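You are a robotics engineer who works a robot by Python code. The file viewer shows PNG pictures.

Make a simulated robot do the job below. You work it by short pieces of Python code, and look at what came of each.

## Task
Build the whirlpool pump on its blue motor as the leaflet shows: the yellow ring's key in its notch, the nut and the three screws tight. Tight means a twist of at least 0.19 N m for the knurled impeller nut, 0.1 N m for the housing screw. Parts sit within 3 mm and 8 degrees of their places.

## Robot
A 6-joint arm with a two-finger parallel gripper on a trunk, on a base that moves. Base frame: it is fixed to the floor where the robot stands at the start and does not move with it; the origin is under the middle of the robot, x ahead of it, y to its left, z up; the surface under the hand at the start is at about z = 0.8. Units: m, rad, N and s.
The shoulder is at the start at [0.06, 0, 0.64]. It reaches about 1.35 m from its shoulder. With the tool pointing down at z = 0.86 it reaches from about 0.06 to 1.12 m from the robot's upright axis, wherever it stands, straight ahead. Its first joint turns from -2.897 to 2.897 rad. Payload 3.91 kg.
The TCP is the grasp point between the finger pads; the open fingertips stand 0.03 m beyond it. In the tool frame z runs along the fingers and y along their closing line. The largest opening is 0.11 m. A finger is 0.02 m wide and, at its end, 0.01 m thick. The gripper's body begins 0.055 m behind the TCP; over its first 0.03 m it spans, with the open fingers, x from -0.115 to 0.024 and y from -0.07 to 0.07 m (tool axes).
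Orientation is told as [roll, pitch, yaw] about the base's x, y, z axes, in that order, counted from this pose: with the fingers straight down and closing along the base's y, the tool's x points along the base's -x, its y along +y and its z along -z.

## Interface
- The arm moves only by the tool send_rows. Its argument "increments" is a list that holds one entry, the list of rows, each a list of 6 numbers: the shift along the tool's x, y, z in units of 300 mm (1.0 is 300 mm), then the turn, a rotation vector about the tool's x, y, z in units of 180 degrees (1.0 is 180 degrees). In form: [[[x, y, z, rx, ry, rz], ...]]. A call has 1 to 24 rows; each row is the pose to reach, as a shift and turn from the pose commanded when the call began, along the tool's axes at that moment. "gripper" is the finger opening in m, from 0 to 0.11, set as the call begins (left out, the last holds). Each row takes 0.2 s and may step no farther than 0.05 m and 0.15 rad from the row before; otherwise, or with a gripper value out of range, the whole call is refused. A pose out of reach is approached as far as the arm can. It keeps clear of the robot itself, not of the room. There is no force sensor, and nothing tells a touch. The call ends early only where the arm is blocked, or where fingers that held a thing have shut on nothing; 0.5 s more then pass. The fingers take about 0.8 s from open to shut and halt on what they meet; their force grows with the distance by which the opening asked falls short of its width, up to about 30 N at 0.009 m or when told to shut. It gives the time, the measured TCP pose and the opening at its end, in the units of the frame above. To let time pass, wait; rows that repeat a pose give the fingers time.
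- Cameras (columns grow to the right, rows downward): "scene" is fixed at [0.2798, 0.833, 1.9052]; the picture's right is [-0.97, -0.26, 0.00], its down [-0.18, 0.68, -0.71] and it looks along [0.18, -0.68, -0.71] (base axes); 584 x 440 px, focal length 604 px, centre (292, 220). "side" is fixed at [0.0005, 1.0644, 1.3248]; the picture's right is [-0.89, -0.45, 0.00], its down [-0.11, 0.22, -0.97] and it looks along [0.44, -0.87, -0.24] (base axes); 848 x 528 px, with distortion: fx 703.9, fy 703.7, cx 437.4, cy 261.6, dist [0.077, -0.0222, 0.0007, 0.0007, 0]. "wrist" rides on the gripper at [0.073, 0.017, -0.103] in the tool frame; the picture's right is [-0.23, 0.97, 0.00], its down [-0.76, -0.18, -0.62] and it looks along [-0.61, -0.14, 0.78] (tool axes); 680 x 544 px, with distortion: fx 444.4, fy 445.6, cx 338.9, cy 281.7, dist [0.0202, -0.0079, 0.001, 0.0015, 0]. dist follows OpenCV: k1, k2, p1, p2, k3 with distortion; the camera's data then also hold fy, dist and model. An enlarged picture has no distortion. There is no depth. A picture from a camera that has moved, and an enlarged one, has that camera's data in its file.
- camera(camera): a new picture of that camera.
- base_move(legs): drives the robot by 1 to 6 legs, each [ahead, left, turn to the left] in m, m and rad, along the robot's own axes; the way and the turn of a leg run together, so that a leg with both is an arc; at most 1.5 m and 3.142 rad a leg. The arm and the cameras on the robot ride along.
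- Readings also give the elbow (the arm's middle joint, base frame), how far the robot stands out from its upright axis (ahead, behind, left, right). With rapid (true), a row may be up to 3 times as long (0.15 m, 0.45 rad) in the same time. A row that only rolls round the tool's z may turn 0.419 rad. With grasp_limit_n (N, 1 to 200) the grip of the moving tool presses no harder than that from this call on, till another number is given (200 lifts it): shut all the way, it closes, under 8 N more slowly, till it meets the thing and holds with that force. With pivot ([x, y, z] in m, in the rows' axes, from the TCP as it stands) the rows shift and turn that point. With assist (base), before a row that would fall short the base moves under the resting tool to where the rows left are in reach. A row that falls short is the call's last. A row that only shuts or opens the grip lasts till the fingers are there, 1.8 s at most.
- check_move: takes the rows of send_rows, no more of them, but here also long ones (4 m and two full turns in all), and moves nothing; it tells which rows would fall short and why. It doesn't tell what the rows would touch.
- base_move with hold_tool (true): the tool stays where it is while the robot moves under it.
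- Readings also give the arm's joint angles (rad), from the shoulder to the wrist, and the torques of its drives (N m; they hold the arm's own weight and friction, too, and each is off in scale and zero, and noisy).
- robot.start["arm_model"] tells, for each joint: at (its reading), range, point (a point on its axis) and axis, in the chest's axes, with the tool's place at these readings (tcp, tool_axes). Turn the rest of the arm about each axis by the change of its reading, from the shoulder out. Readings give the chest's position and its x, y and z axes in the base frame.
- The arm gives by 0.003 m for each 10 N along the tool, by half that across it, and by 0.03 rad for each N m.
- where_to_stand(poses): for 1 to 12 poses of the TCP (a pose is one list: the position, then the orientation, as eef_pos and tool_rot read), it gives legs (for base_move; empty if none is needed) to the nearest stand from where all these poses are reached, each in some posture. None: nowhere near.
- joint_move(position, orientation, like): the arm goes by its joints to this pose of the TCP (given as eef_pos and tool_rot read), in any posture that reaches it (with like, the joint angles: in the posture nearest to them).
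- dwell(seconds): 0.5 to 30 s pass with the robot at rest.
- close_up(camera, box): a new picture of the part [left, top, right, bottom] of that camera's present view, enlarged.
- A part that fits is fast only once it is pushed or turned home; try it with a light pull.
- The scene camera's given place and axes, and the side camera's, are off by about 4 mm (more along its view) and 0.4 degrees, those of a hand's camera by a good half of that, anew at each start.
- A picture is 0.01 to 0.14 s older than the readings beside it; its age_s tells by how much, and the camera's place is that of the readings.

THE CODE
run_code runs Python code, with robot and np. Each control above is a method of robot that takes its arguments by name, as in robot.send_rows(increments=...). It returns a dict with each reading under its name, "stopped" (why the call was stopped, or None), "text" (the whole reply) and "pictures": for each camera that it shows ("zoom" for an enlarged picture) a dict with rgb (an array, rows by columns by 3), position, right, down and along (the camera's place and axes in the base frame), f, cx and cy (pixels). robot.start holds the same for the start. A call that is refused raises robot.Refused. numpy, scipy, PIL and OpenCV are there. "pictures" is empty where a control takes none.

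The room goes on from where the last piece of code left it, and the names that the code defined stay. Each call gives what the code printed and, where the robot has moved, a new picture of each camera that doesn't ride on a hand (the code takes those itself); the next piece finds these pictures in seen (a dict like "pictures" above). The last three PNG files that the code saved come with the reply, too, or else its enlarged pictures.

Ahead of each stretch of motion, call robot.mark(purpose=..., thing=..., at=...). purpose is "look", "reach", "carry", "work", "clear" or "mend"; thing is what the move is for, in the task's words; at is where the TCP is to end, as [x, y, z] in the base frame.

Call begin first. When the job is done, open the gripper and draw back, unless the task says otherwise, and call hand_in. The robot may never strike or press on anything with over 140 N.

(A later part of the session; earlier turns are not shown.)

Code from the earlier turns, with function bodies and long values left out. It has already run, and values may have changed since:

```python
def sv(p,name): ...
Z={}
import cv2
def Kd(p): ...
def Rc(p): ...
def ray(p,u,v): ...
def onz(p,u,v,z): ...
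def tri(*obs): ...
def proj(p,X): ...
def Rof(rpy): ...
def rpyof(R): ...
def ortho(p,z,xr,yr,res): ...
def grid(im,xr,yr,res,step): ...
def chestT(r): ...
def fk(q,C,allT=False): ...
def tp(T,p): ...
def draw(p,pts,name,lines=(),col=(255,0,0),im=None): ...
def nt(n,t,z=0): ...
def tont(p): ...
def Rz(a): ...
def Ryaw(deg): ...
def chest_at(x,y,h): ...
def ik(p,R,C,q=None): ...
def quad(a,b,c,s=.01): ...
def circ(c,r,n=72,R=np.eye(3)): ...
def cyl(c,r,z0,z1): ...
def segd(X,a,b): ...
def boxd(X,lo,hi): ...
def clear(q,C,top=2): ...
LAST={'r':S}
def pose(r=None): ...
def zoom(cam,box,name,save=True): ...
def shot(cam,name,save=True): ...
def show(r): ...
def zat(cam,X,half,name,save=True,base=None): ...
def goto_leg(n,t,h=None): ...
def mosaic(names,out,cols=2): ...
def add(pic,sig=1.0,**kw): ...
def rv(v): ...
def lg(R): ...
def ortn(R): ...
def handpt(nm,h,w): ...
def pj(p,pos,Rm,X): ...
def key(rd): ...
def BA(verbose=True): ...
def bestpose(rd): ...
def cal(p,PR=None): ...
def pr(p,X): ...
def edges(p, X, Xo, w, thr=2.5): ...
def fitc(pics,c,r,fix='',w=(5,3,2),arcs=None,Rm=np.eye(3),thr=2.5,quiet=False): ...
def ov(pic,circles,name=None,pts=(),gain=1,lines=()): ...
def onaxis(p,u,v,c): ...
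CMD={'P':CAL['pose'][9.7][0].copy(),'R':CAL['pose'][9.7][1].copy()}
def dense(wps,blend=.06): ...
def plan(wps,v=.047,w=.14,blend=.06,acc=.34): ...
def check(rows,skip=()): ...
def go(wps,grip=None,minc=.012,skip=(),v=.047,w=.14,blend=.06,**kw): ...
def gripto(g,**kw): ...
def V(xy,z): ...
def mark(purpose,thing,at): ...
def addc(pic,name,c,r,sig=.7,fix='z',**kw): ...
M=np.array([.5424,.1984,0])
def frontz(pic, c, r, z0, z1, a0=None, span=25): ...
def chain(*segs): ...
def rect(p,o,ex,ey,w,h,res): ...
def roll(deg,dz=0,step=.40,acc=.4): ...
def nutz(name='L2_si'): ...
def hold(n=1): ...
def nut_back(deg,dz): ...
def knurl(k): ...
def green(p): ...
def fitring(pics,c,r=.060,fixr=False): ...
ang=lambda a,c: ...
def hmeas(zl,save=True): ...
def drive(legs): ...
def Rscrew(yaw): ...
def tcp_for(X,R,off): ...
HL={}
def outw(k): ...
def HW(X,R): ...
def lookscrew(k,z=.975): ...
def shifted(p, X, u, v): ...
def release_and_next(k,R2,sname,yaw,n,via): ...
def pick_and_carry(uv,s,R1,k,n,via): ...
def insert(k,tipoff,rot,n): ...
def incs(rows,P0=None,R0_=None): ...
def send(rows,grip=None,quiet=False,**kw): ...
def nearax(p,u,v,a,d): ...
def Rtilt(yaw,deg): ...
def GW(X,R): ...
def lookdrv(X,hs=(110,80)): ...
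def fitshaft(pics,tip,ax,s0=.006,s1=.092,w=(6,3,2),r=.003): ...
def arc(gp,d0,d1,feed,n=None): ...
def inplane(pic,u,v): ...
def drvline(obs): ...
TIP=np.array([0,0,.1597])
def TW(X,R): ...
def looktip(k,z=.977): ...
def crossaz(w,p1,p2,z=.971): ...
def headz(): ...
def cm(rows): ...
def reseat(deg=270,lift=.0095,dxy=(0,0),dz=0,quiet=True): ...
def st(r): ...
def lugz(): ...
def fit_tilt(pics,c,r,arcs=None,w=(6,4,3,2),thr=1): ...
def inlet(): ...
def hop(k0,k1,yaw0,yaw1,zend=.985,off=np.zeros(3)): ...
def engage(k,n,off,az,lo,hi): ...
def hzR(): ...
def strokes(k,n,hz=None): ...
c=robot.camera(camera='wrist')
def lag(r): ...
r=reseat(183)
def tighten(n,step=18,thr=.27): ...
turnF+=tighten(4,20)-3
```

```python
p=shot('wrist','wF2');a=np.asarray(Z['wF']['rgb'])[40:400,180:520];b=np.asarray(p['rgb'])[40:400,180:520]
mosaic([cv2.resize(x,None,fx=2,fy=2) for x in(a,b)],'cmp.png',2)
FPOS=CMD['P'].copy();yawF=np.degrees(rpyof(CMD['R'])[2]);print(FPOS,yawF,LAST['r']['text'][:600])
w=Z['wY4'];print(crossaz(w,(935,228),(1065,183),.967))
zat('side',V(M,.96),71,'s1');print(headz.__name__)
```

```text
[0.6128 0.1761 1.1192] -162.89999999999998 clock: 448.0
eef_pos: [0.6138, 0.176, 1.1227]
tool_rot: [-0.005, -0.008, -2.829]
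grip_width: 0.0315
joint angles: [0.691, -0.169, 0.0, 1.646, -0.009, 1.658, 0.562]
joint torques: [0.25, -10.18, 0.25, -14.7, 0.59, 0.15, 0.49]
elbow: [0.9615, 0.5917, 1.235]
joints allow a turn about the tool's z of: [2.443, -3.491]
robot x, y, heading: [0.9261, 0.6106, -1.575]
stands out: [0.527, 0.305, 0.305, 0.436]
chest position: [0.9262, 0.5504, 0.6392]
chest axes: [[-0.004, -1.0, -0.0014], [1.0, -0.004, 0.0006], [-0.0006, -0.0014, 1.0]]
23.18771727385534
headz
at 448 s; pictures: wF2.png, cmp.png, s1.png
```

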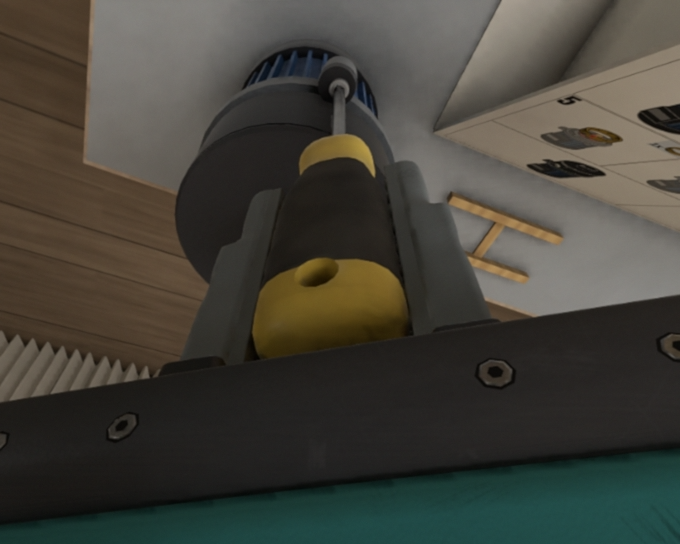

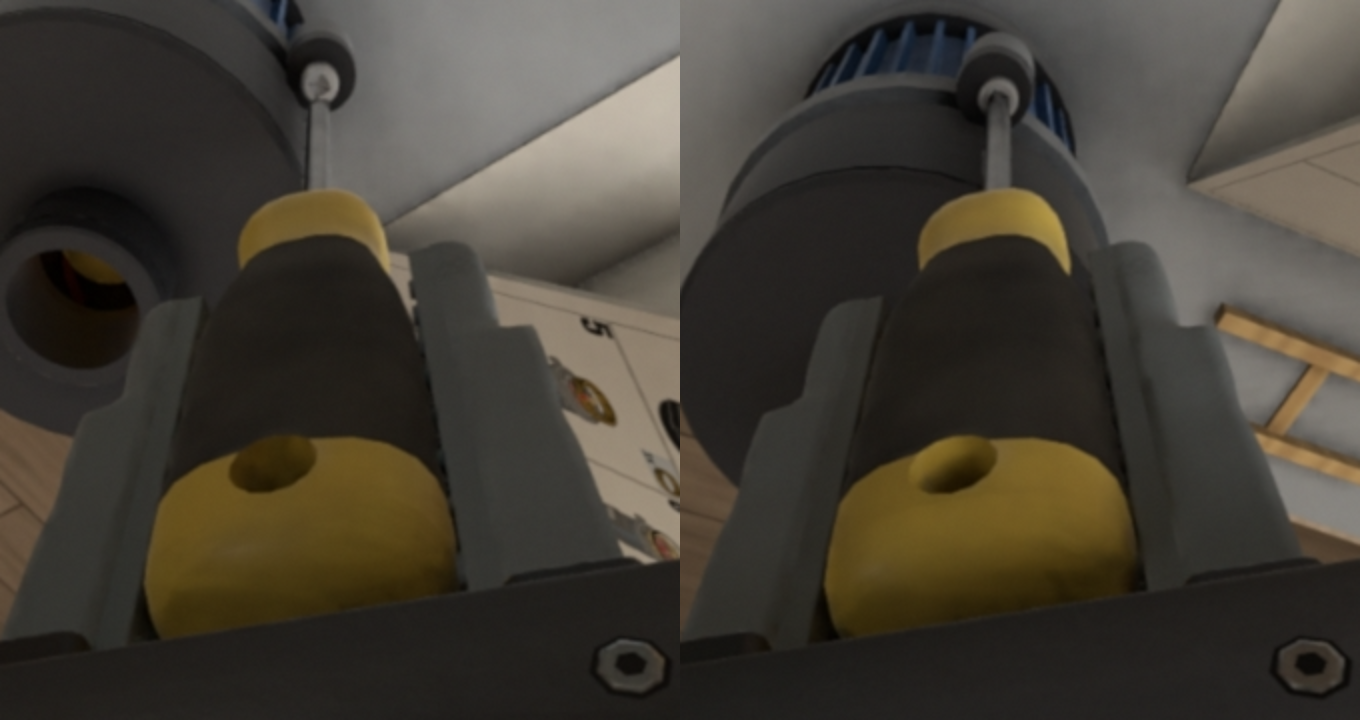

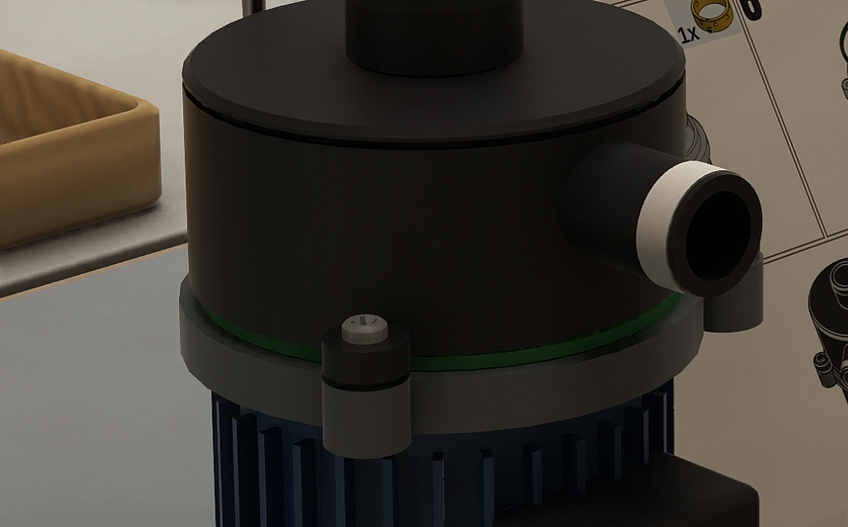

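```python
keep=dict(CMD);pre=[(CMD['P']+[0,0,.0015],CMD['R']@rv([0,0,np.radians(-3)]))];CMD['P'],CMD['R']=pre[0]
rows=pre+hop('F','N',yawF+3,-50,zend=.980);CMD.update(keep);check(rows)
mark('reach','housing screw 1',rows[-1][0])
r=send(rows);k='N';looktip('N',.972)
```

```text
rows 18 limit margin 0.19 q end [ 0.95 -0.15  0.    1.6  -0.    1.69 -1.66] [(0.121, ('brown', 'motor')), (0.132, ('body', 'leaflet')), (0.136, ('body', 'motor'))]
t 452.2 stop None pos [0.5212, 0.2679, 1.1393] rot [0.008, 0.003, -0.874] grip 0.0315 
 q [0.962, -0.15, 0.0, 1.599, 0.0, 1.698, -1.665] tq [0.22, -16.24, 0.44, -20.91, 0.19, 0.18, 0.16] base [0.9261, 0.6106, -1.575]
 err [ 0.1584 -0.4356 -0.4   ] [ 0.0074 -0.0042 -0.0013]
tip [0.5218 0.268  0.9792] rel [ 0.0008 -0.0003  0.0167]
at 452 s; pictures: scene, side, Y4.png
```

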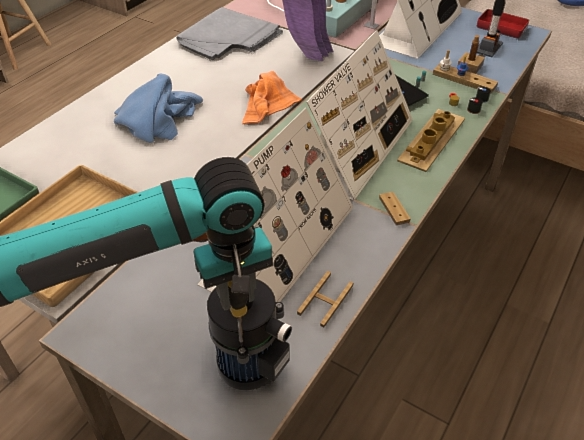

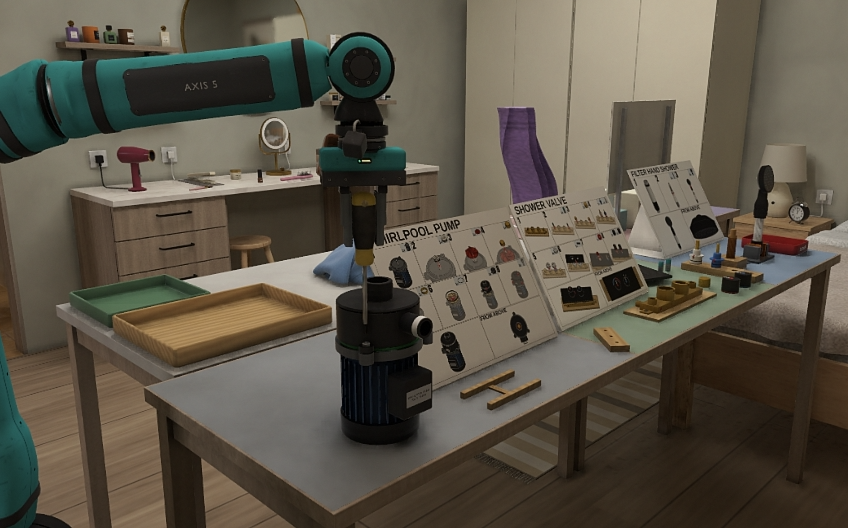

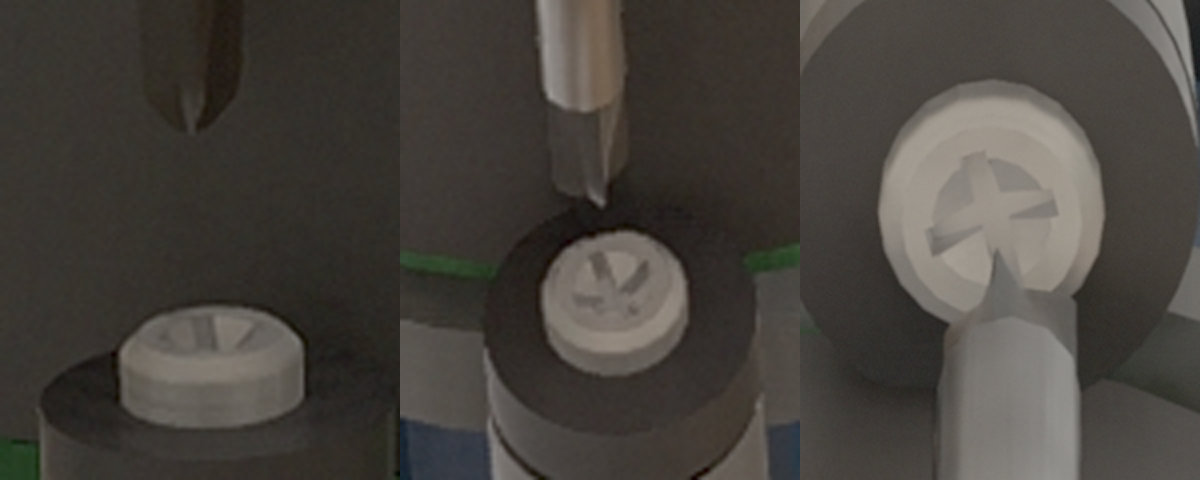

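```python
w=Z['wY4'];P,R=bestpose(LAST['r']);tip=P+R@TIP;off=tip-onz(w,992,222,.967);az=crossaz(w,(929,241),(1056,202),.967);print(off,pr(w,tip),az)
assert np.linalg.norm(off[:2])<.002 and abs(az-40)<8
yw=engage('N',1,off,az,-100,-30);r=LAST['r'];print(st(r),CMD['P'])
assert (pose(r)[0]-CMD['P'])[2]<.0048
r=send(roll(40,dz=-.001,step=.41,acc=1),quiet=True);turnN=40;print(st(r),lag(r))
if r['joint torques'][6]<.27: turnN+=tighten(6,18)
looktip('N',.968);print(turnN,lugz())
```

```text
[0.0009 0.0002 0.0122] [1012.331   298.3687] 42.92760724098511
yaw -47.07239275901489
t 454.1 stop None pos [0.5213, 0.2683, 1.1233] rot [0.001, -0.004, -0.82] grip 0.0315 
 q [0.965, -0.155, 0.0, 1.634, 0.003, 1.663, -1.717] tq [0.29, -11.3, 0.64, -16.76, 0.31, -0.21, 0.1] base [0.9261, 0.6106, -1.575]
 err [1.0366 0.1517 2.9856] [-0.0022 -0.0035  0.0016]
tip [0.5215 0.2674 0.9631] rel [ 0.0005 -0.0009  0.0006]
ez 3.0 tq [0.29, -11.3, 0.64, -16.76, 0.31, -0.21, 0.1] [0.5203 0.2681 1.1203]
ez 3.9 tq [1.18, -10.76, 0.63, -14.96, 0.28, -0.13, 0.17] -0.5
18 ez 4.3 tq [0.26, -9.14, 0.69, -14.06, 0.46, -0.24, 0.18] -0.62 -0.712 None
36 ez 4.4 tq [0.8, -9.81, 0.37, -13.65, 0.1, -0.1, 0.23] -0.75 -0.4 None
54 ez 4.3 tq [1.5, -9.94, 0.54, -13.57, 0.18, -0.17, 0.29] -0.76 -0.087 None
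tip [0.5213 0.2677 0.9628] rel [ 0.0002 -0.0007  0.0004]
94 [0.5432 0.1991 1.0081]
at 458 s; pictures: scene, side, Y4.png
```

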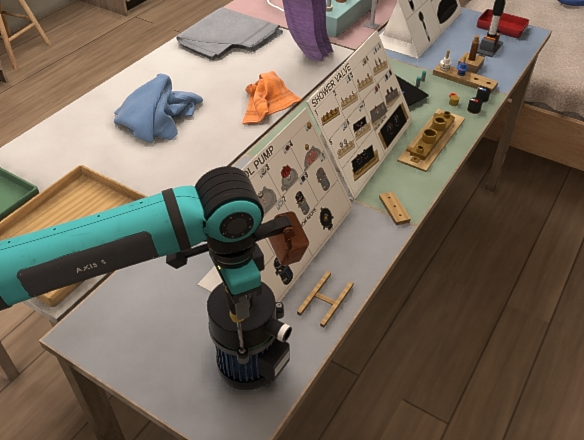

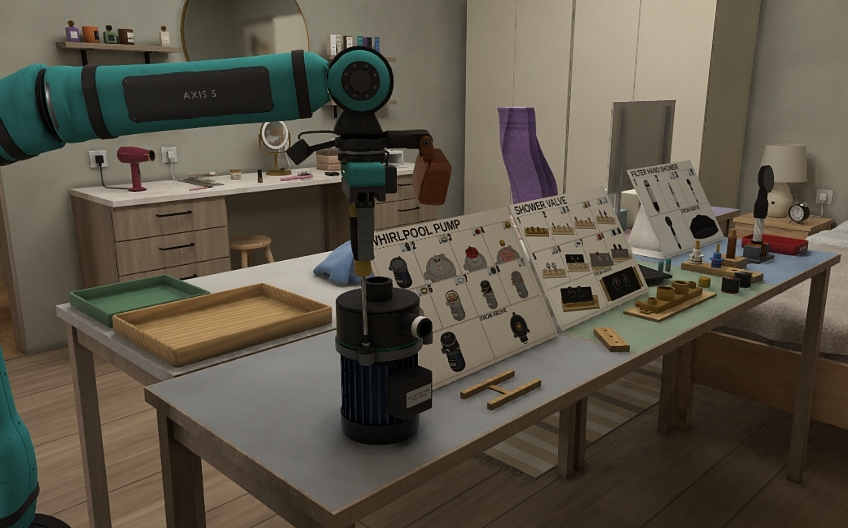

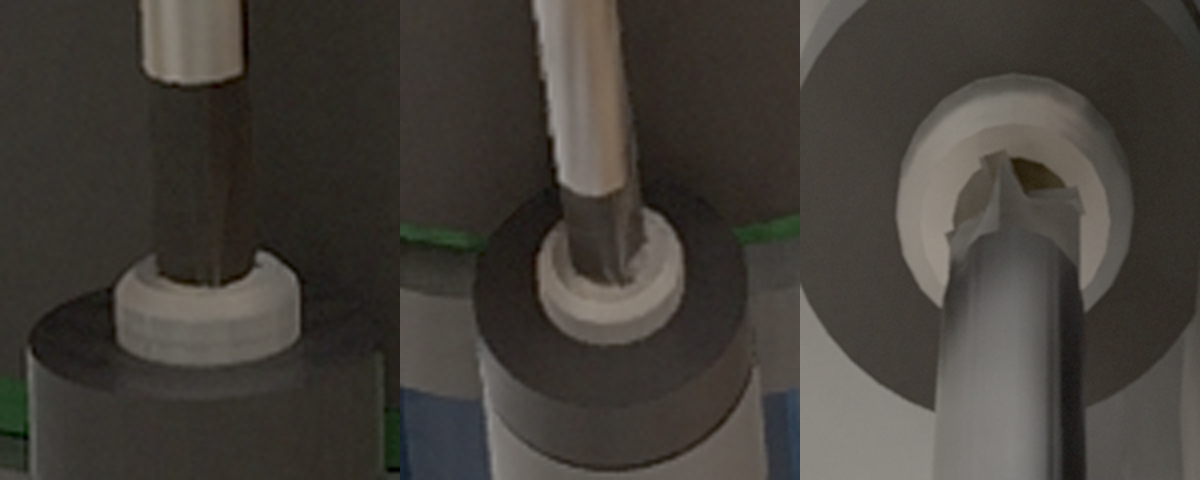

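```python
turnN+=tighten(1,16);looktip('N',.968);NPOS=CMD['P'].copy();yawN=np.degrees(rpyof(CMD['R'])[2]);print(yawN)
def hop2(k0,k1,y0,y1,**kw):
    keep=dict(CMD);pre=[(CMD['P']+[0,0,.0015],CMD['R']@rv([0,0,np.radians(-3)]))];CMD['P'],CMD['R']=pre[0]
    rows=pre+hop(k0,k1,y0+3,y1,**kw);CMD.update(keep);return rows
rows=hop2('N','R',yawN,-64,zend=.980);check(rows)
print(np.array([P+R@TIP for P,R in rows]))
```

```text
16 ez 4.4 tq [1.14, -8.97, 0.57, -14.46, -0.09, -0.4, 0.38] -0.94 0.188 None
tip [0.5209 0.2681 0.9635] rel [-0.0001 -0.0002  0.0011]
-157.07239275901486
rows 15 limit margin 0.19 q end [ 0.83  0.02  0.    1.43 -0.    1.69 -1.29] [(0.128, ('brown', 'motor')), (0.136, ('body', 'motor')), (0.156, ('brown', 'leaflet'))]
[[0.5203 0.2681 0.9609]
 [0.5203 0.2681 0.9686]
 [0.5202 0.2683 0.9839]
 [0.5196 0.2704 1.0064]
 [0.518  0.2718 1.0288]
 [0.5059 0.26   1.0413]
 [0.4909 0.2433 1.0429]
 [0.4788 0.2244 1.0439]
 [0.4743 0.2024 1.0435]
 [0.4765 0.18   1.0421]
 [0.4797 0.1585 1.0373]
 [0.482  0.1525 1.0167]
 [0.4833 0.1535 0.9968]
 [0.4841 0.1541 0.9846]
 [0.4844 0.1543 0.98  ]]
at 458 s; pictures: scene, side, Y4.png
```

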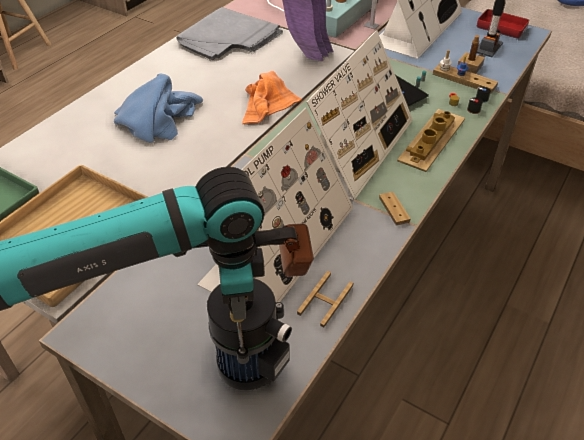

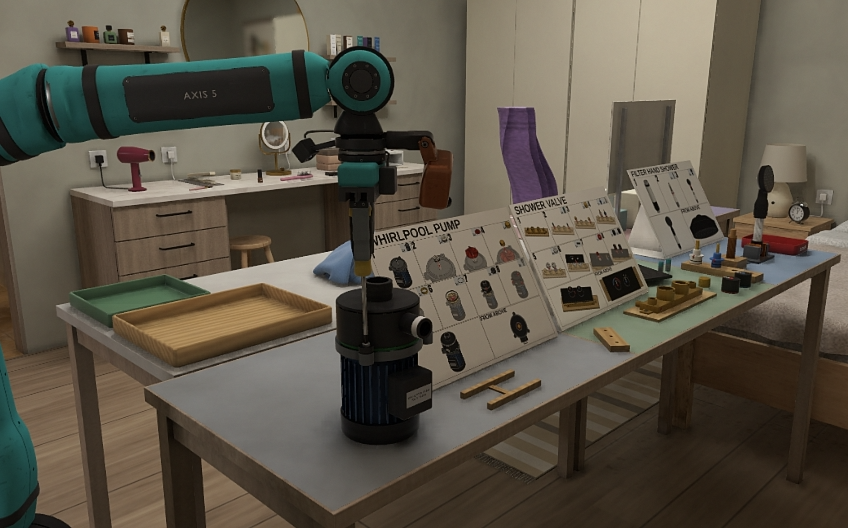

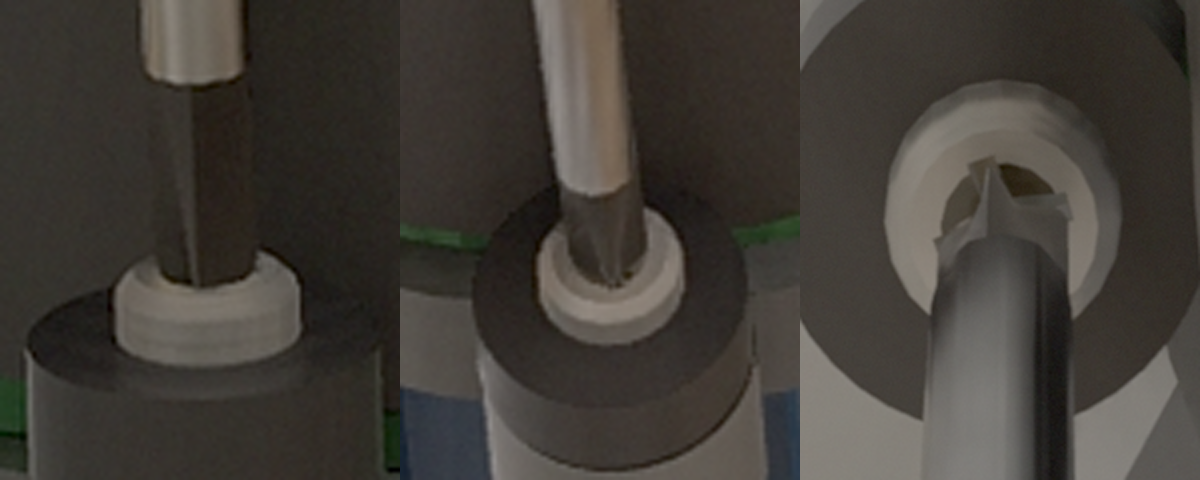

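```python
mark('reach','housing screw 2',rows[-1][0])
r=send(rows);k='R';looktip('R',.972)
zat('scene',V(HL['N'],.967),49,'N_after')
```

```text
t 461.9 stop None pos [0.4851, 0.1542, 1.1381] rot [0.0, 0.0, -1.12] grip 0.0315 
 q [0.838, 0.014, 0.0, 1.431, -0.002, 1.695, -1.293] tq [1.12, -26.2, 0.4, -20.28, 0.25, -0.02, 0.02] base [0.9261, 0.6106, -1.575]
 err [ 0.7053 -0.1096 -1.6   ] [ 0.     0.    -0.003]
tip [0.4847 0.1528 0.9784] rel [ 0.0003 -0.0015  0.0159]
at 462 s; pictures: scene, side, Y4.png, N_after.png
```

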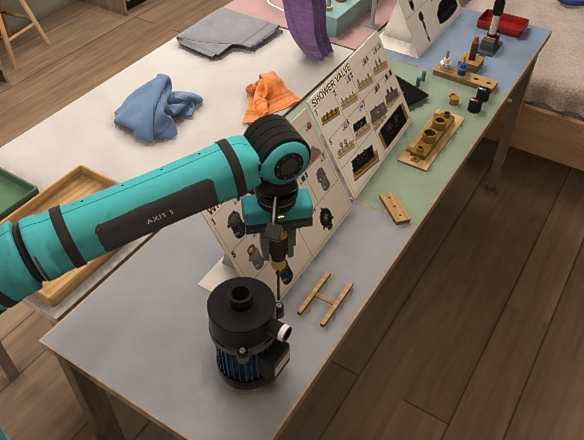

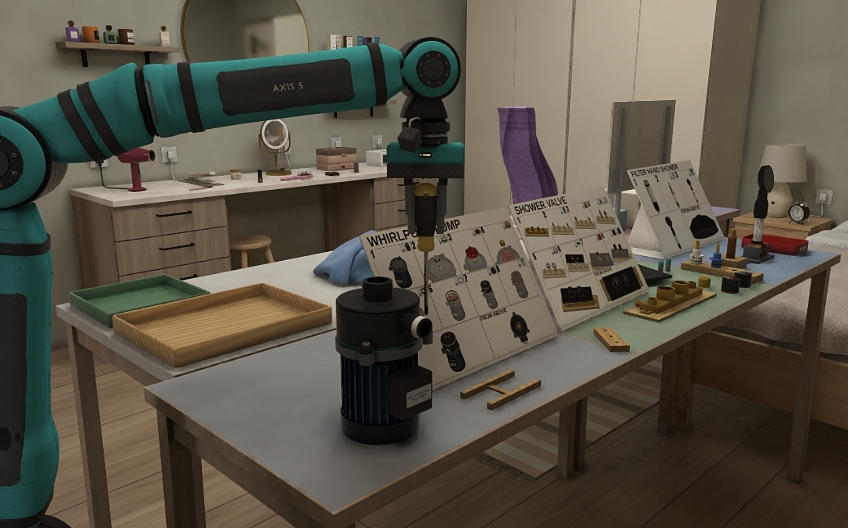

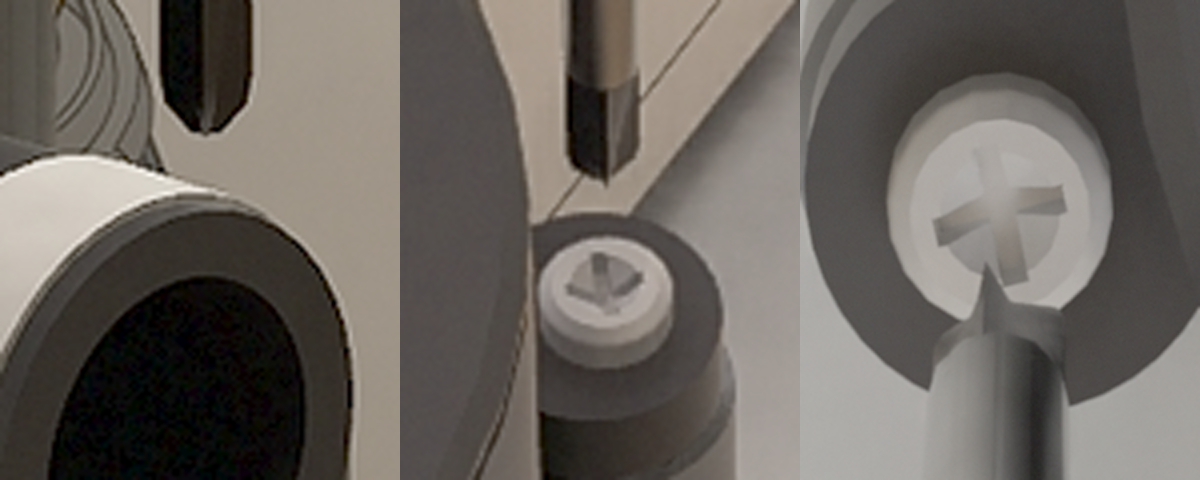

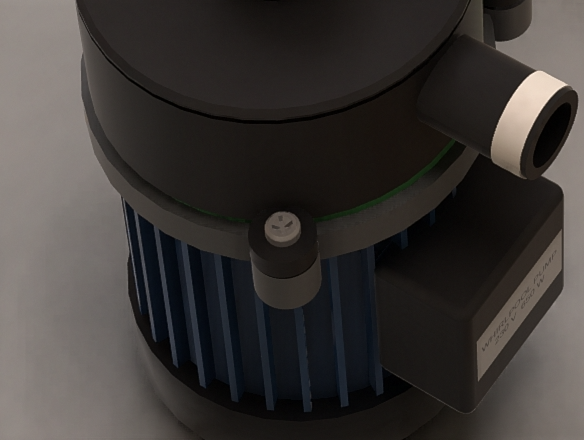

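```python
w=Z['wY4'];P,R=bestpose(LAST['r']);tip=P+R@TIP;off=tip-onz(w,1000,216,.967);az=crossaz(w,(936,234),(1064,198),.967);print(off,pr(w,tip),az)
assert np.linalg.norm(off[:2])<.002 and abs(az-26)<8
yw=engage('R',2,off,az,-100,-30);r=LAST['r'];print(st(r),CMD['P'])
assert (pose(r)[0]-CMD['P'])[2]<.0048
r=send(roll(20,dz=min(0,1.1198-CMD['P'][2]),step=.41,acc=1),quiet=True);turnR=20;print(st(r),lag(r))
if r['joint torques'][6]<.3: turnR+=tighten(5,17,.3)
looktip('R',.968);print(turnR,lugz())
```

```text
[ 0.0003 -0.0013  0.0114] [1000.531   313.7687] 27.603973346404615
yaw -62.396026653595385
t 464.2 stop None pos [0.4848, 0.1553, 1.1227] rot [-0.003, -0.002, -1.089] grip 0.0315 
 q [0.841, 0.007, 0.0, 1.468, 0.003, 1.662, -1.326] tq [1.47, -20.27, 0.2, -15.87, 0.17, 0.07, 0.04] base [0.9261, 0.6106, -1.575]
 err [ 0.6875 -0.1261  1.6289] [-0.0032  0.0017  0.    ]
tip [0.4849 0.1548 0.9628] rel [0.0005 0.0005 0.0003]
ez 1.6 tq [1.47, -20.27, 0.2, -15.87, 0.17, 0.07, 0.04] [0.4841 0.1554 1.1211]
ez 2.9 tq [1.62, -18.98, 0.52, -14.64, -0.04, 0.23, 0.05] -0.12
17 ez 2.8 tq [1.13, -19.2, 0.54, -14.9, 0.03, -0.21, 0.07] -0.39 -0.689 None
34 ez 2.9 tq [0.41, -19.05, 0.28, -14.6, 0.01, 0.12, 0.14] -0.2 -0.387 None
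51 ez 3.1 tq [0.98, -19.46, 0.52, -14.68, 0.0, -0.07, 0.08] -0.41 -0.094 None
68 ez 3.1 tq [0.93, -19.22, 0.23, -14.7, -0.05, -0.1, 0.21] -0.85 0.197 None
85 ez 3.1 tq [1.07, -19.83, 0.51, -14.28, 0.29, 0.1, 0.27] -0.67 0.497 None
tip [0.4839 0.1539 0.963 ] rel [-0.0005 -0.0004  0.0005]
105 [0.5431 0.1989 1.008 ]
at 469 s; pictures: scene, side, Y4.png
```

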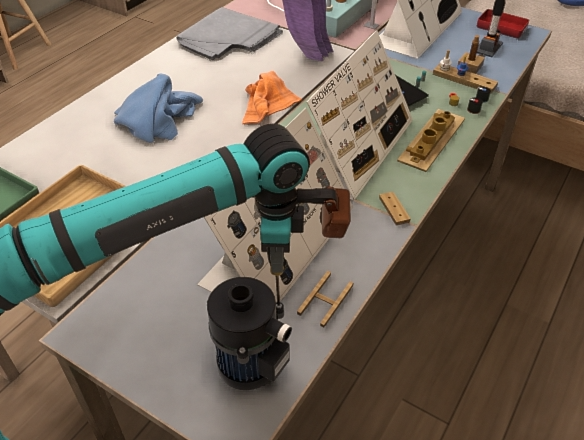

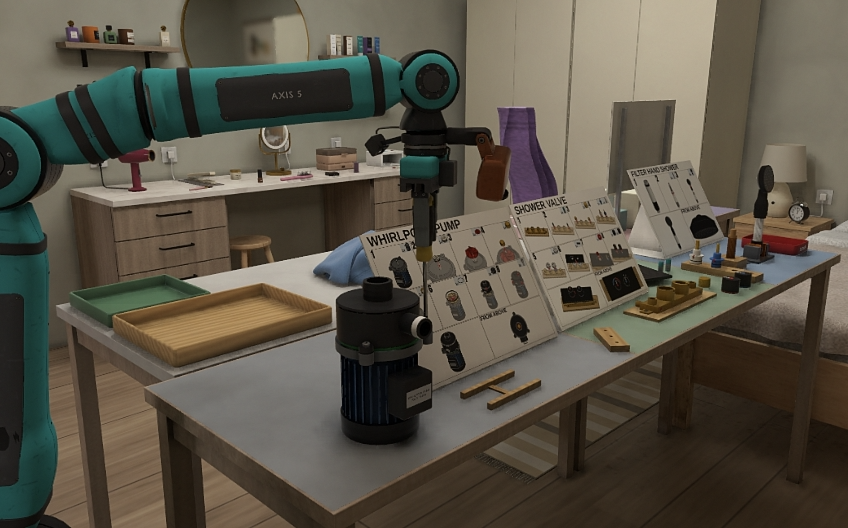

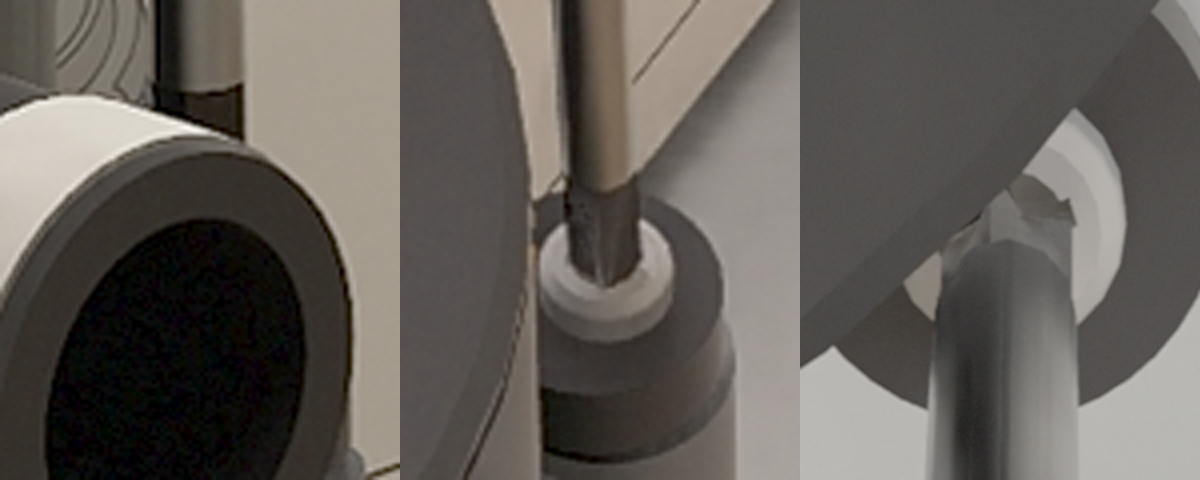

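```python
turnR+=tighten(2,15,.33);looktip('R',.968);print(turnR,lugz());RPOS=CMD['P'].copy();yawR=np.degrees(rpyof(CMD['R'])[2]);print(yawR)
```

```text
15 ez 3.2 tq [1.57, -18.94, 0.52, -14.66, -0.11, -0.13, 0.35] -0.59 0.757 None
tip [0.484  0.1538 0.9635] rel [-0.0004 -0.0005  0.001 ]
120 [0.5431 0.1989 1.008 ]
177.60397334640462
at 470 s; pictures: scene, side, Y4.png
```

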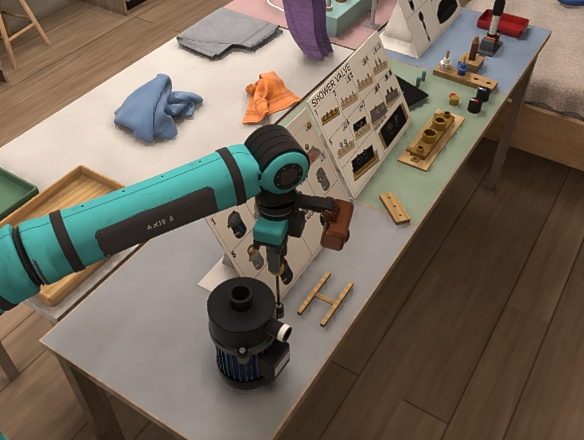

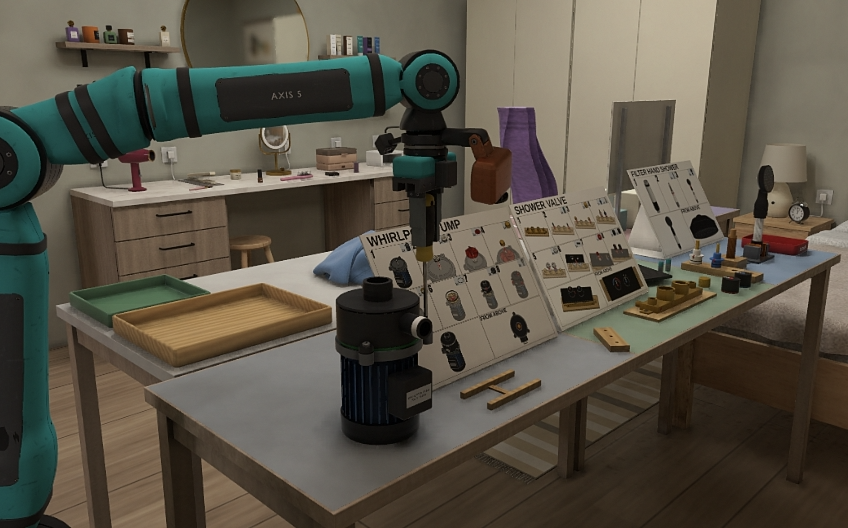

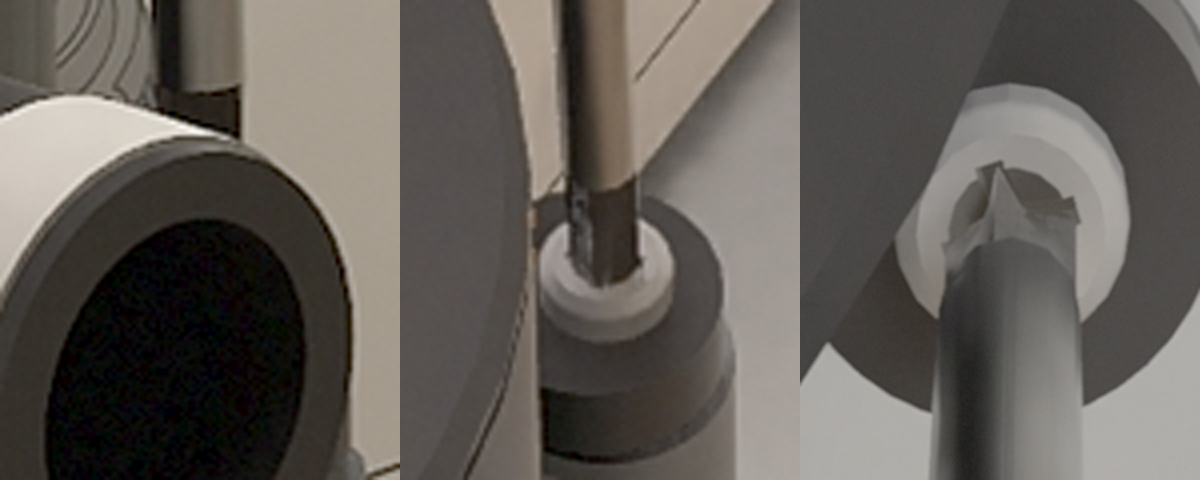

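```python
rows=hop2('R','F',yawR-360,-157,zend=.980,off=np.array([.0004,.0002,0]));check(rows)
mark('reach','housing screw 3',rows[-1][0])
r=send(rows);k='F';looktip('F',.972)
zat('scene',V(HL['R'],.967),49,'R_after')
```

```text
rows 16 limit margin 0.19 q end [ 0.69 -0.16  0.    1.61 -0.    1.69  0.47] [(0.137, ('body', 'motor')), (0.14, ('brown', 'motor')), (0.148, ('body', 'leaflet'))]
t 474.0 stop None pos [0.6115, 0.1752, 1.1395] rot [-0.003, -0.001, -2.739] grip 0.0315 
 q [0.695, -0.161, 0.0, 1.607, -0.002, 1.695, 0.471] tq [1.43, -15.54, 0.41, -20.49, 0.14, -0.12, 0.06] base [0.9261, 0.6106, -1.575]
 err [-1.1609 -0.8637 -0.2   ] [0.0024 0.0021 0.0012]
tip [0.6125 0.1755 0.9792] rel [ 0.0002 -0.0004  0.0167]
at 474 s; pictures: scene, side, Y4.png, R_after.png
```

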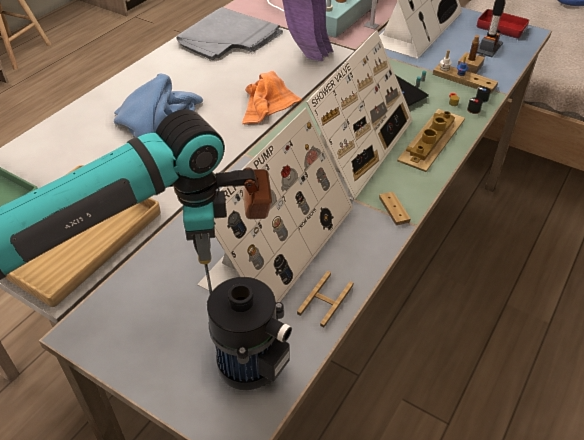

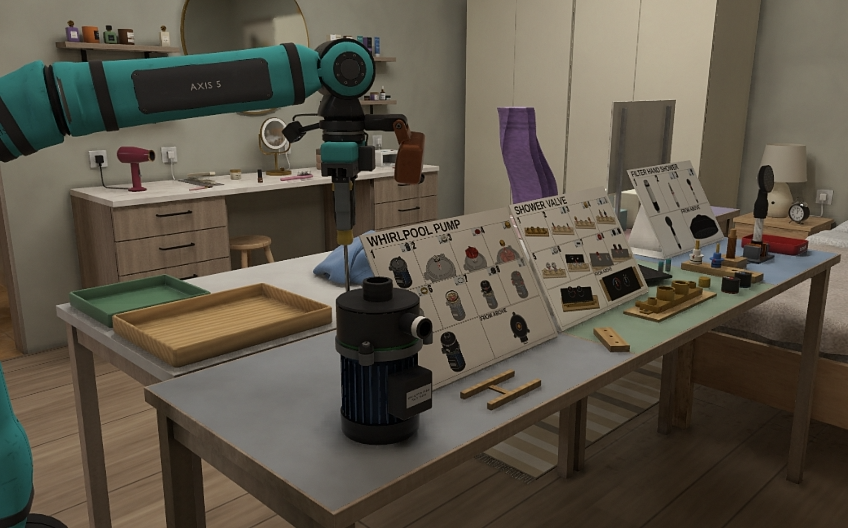

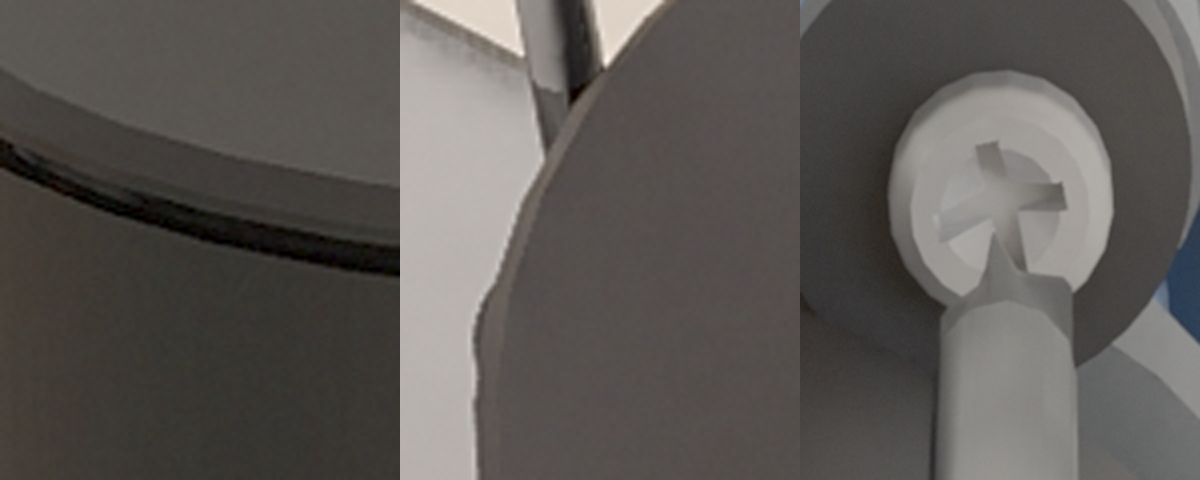

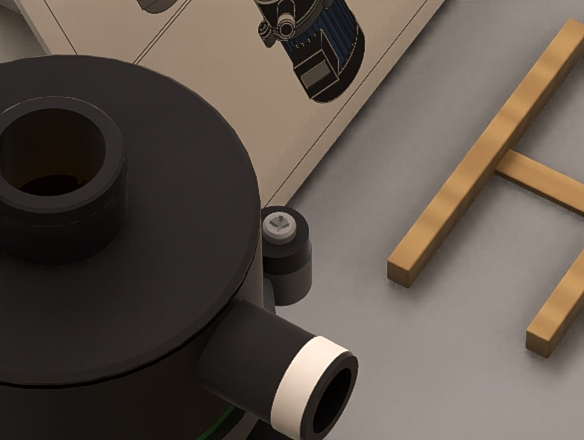

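```python
w=Z['wY4'];P,R=bestpose(LAST['r']);tip=P+R@TIP;off=tip-onz(w,1001,211,.9666);az=crossaz(w,(937,229),(1065,195),.967);print(off,pr(w,tip),az)
assert np.linalg.norm(off[:2])<.002 and abs(az-23)<8
yw=engage('F',3,off+[0,0,.0008],az,-200,-120);r=LAST['r'];print(st(r),CMD['P'])
assert (pose(r)[0]-CMD['P'])[2]<.0052
print(tighten(2,8,.25))
looktip('F',.968);print(lugz())
```

```text
[ 0.0003 -0.0004  0.0126] [1008.131   281.1687] 24.0706067946321
yaw -155.9293932053679
t 476.5 stop None pos [0.6124, 0.1753, 1.124] rot [-0.001, -0.002, -2.72] grip 0.0315 
 q [0.696, -0.169, 0.0, 1.646, -0.003, 1.66, 0.449] tq [0.23, -9.96, 0.5, -15.33, 0.38, 0.17, 0.06] base [0.9261, 0.6106, -1.575]
 err [-0.0048 -1.0618  4.934 ] [0.0001 0.0022 0.0015]
tip [0.6125 0.1753 0.9631] rel [ 0.0002 -0.0006  0.0006]
ez 4.9 tq [0.23, -9.96, 0.5, -15.33, 0.38, 0.17, 0.06] [0.6124 0.1764 1.1191]
8 ez 5.0 tq [0.9, -10.07, 0.74, -15.16, 0.3, 0.42, 0.71] -1.15 0.571 None
8
tip [0.6118 0.1751 0.9631] rel [-0.0005 -0.0008  0.0006]
[0.5432 0.1989 1.008 ]
at 477 s; pictures: scene, side, Y4.png
```

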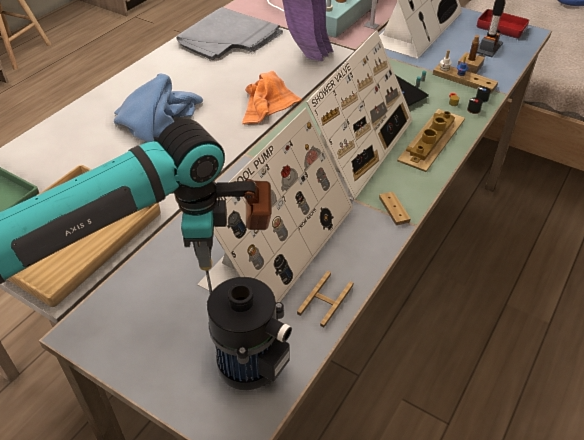

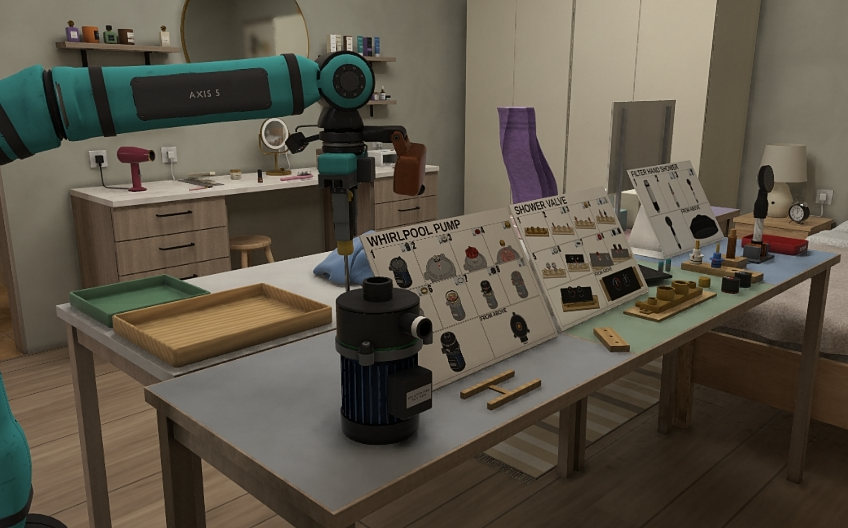

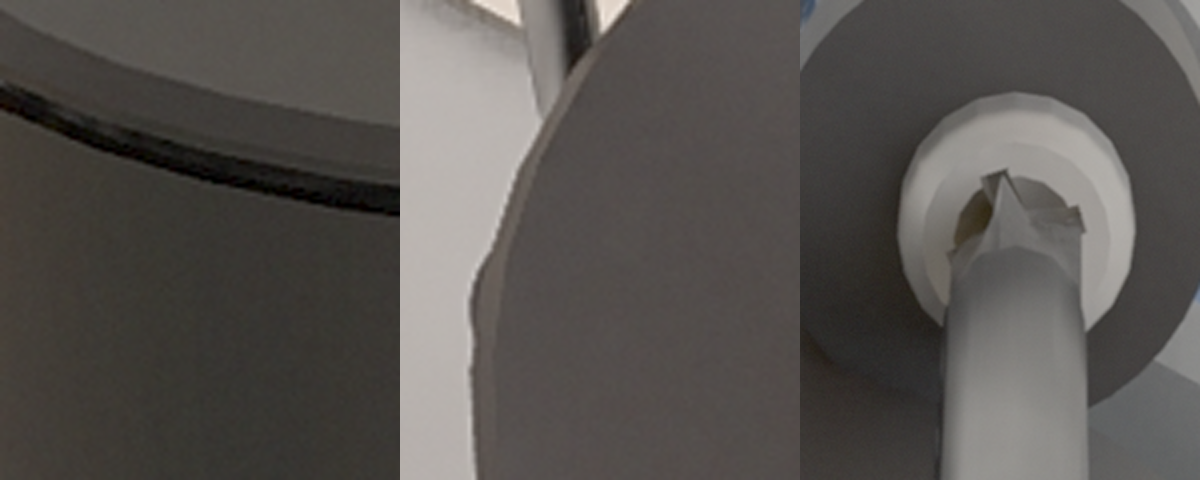

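```python
yawF=np.degrees(rpyof(CMD['R'])[2]);print(yawF)
def hop2(k0,k1,y0,y1,back=5,**kw):
    keep=dict(CMD);pre=[(CMD['P']+[0,0,.001],CMD['R']@rv([0,0,np.radians(-back)]))];CMD['P'],CMD['R']=pre[0]
    rows=pre+hop(k0,k1,y0+back,y1,**kw);CMD.update(keep);return rows
rows=hop2('F','R',yawF,-86,zend=.980,off=np.array([-.0002,.0006,0]));check(rows)
mark('reach','housing screw 2',rows[-1][0])
r=send(rows);k='R';looktip('R',.972)
```

```text
-163.9293932053679
rows 16 limit margin 0.19 q end [ 0.83  0.02  0.    1.43 -0.    1.69 -0.91] [(0.12, ('brown', 'motor')), (0.131, ('body', 'leaflet')), (0.135, ('body', 'motor'))]
t 481.0 stop None pos [0.484, 0.1552, 1.1389] rot [0.003, 0.007, -1.507] grip 0.0315 
 q [0.838, 0.014, 0.0, 1.431, -0.002, 1.7, -0.908] tq [0.33, -27.2, 0.53, -20.65, 0.21, 0.06, 0.11] base [0.9261, 0.6106, -1.575]
 err [-0.1947  0.2904 -0.8   ] [ 0.0072 -0.0025 -0.006 ]
tip [0.4847 0.1559 0.9781] rel [0.0003 0.0016 0.0156]
at 481 s; pictures: scene, side, Y4.png
```

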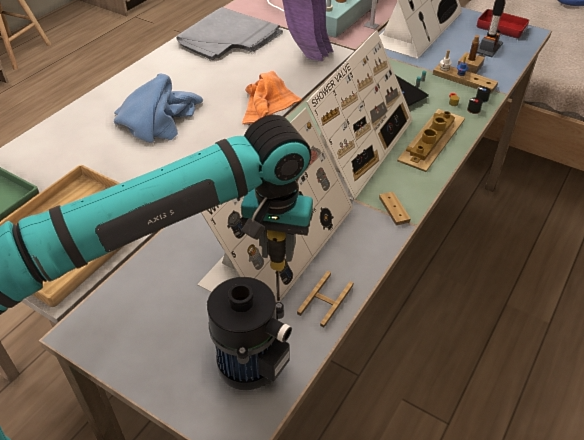

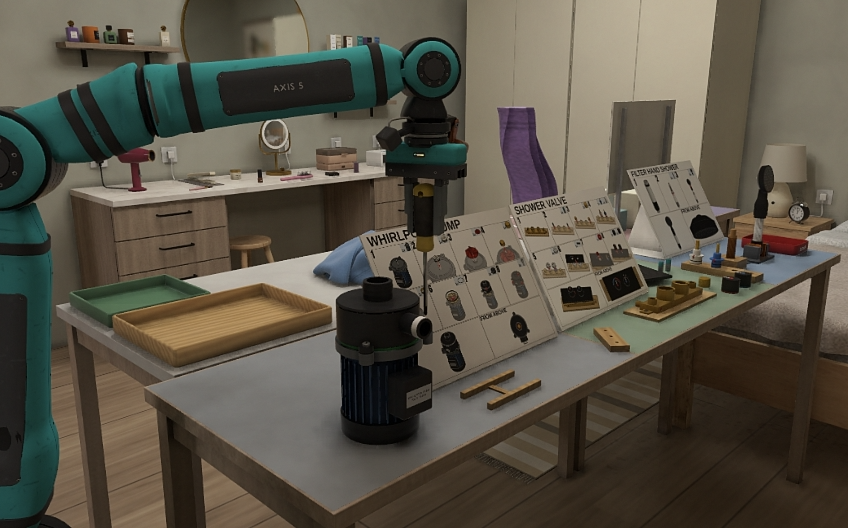

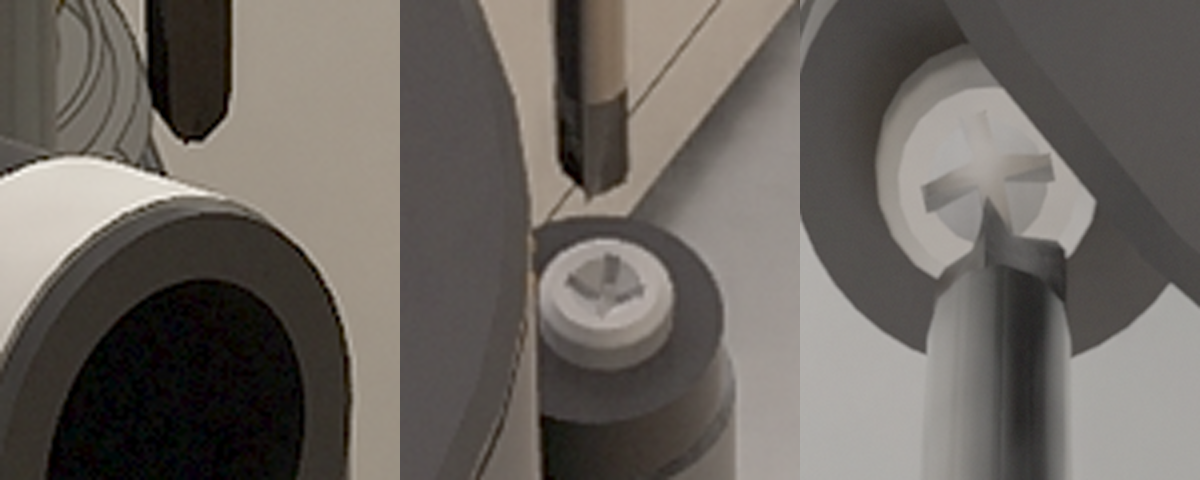

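```python
w=Z['wY4'];P,R=bestpose(LAST['r']);tip=P+R@TIP;off=tip-onz(w,987,183,.9667);az=crossaz(w,(923,200),(1053,166),.967);print(off,pr(w,tip),az)
assert np.linalg.norm(off[:2])<.0022 and abs(az-4)<4
yw=engage('R',2,off+[0,0,.0026],az,-100,-30);r=LAST['r'];print(st(r),CMD['P'])
assert (pose(r)[0]-CMD['P'])[2]<.0062
def snug(steps,thr=.72,jump=.24):
    tot=0;last=None
    for s_ in steps:
        r=send(roll(s_,dz=-s_/360*.001,step=.41,acc=1),quiet=True);tot+=s_;t=r['joint torques'][6];print(tot,st(r),lag(r),r['joint angles'][6],r['grip_width'])
        if t>thr or (last is not None and abs(t-last)>jump):break
        last=t
    return tot
turnR+=snug([20,12,8,7,7,7,7])-6
looktip('R',.968);print(turnR,lugz())
```

```text
[0.0007 0.0003 0.0114] [1000.331   239.1687] 4.411700411661826
yaw -85.58829958833817
t 483.3 stop None pos [0.4841, 0.1554, 1.1234] rot [0.004, 0.002, -1.495] grip 0.0315 
 q [0.841, 0.01, 0.0, 1.466, 0.002, 1.667, -0.92] tq [1.67, -18.29, 0.28, -13.59, 0.1, 0.06, 0.07] base [0.9261, 0.6106, -1.575]
 err [0.5034 0.7796 4.853 ] [ 0.0023 -0.0038 -0.0012]
tip [0.4848 0.1553 0.9634] rel [0.0004 0.001  0.0009]
ez 4.9 tq [1.67, -18.29, 0.28, -13.59, 0.1, 0.06, 0.07] [0.4836 0.1546 1.1185]
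20 ez 4.8 tq [0.91, -17.62, 0.31, -13.62, -0.02, -0.13, 0.48] -0.79 -0.586 0.0315
32 ez 4.8 tq [1.99, -17.81, 0.41, -13.34, 0.12, -0.25, 0.49] -0.88 -0.38 0.0315
40 ez 4.9 tq [1.03, -17.86, 0.83, -13.34, -0.05, -0.21, 0.58] -1.26 -0.246 0.0315
47 ez 4.0 tq [2.23, -18.2, 0.53, -13.23, 0.05, -0.18, 0.67] -1.15 -0.12 0.0315
54 ez 4.0 tq [1.39, -18.15, 0.4, -13.59, 0.02, -0.05, 0.74] -1.45 -0.002 0.0315
tip [0.4855 0.1543 0.9624] rel [ 0.0012 -0.     -0.0001]
168 [0.5431 0.1989 1.008 ]
at 487 s; pictures: scene, side, Y4.png
```

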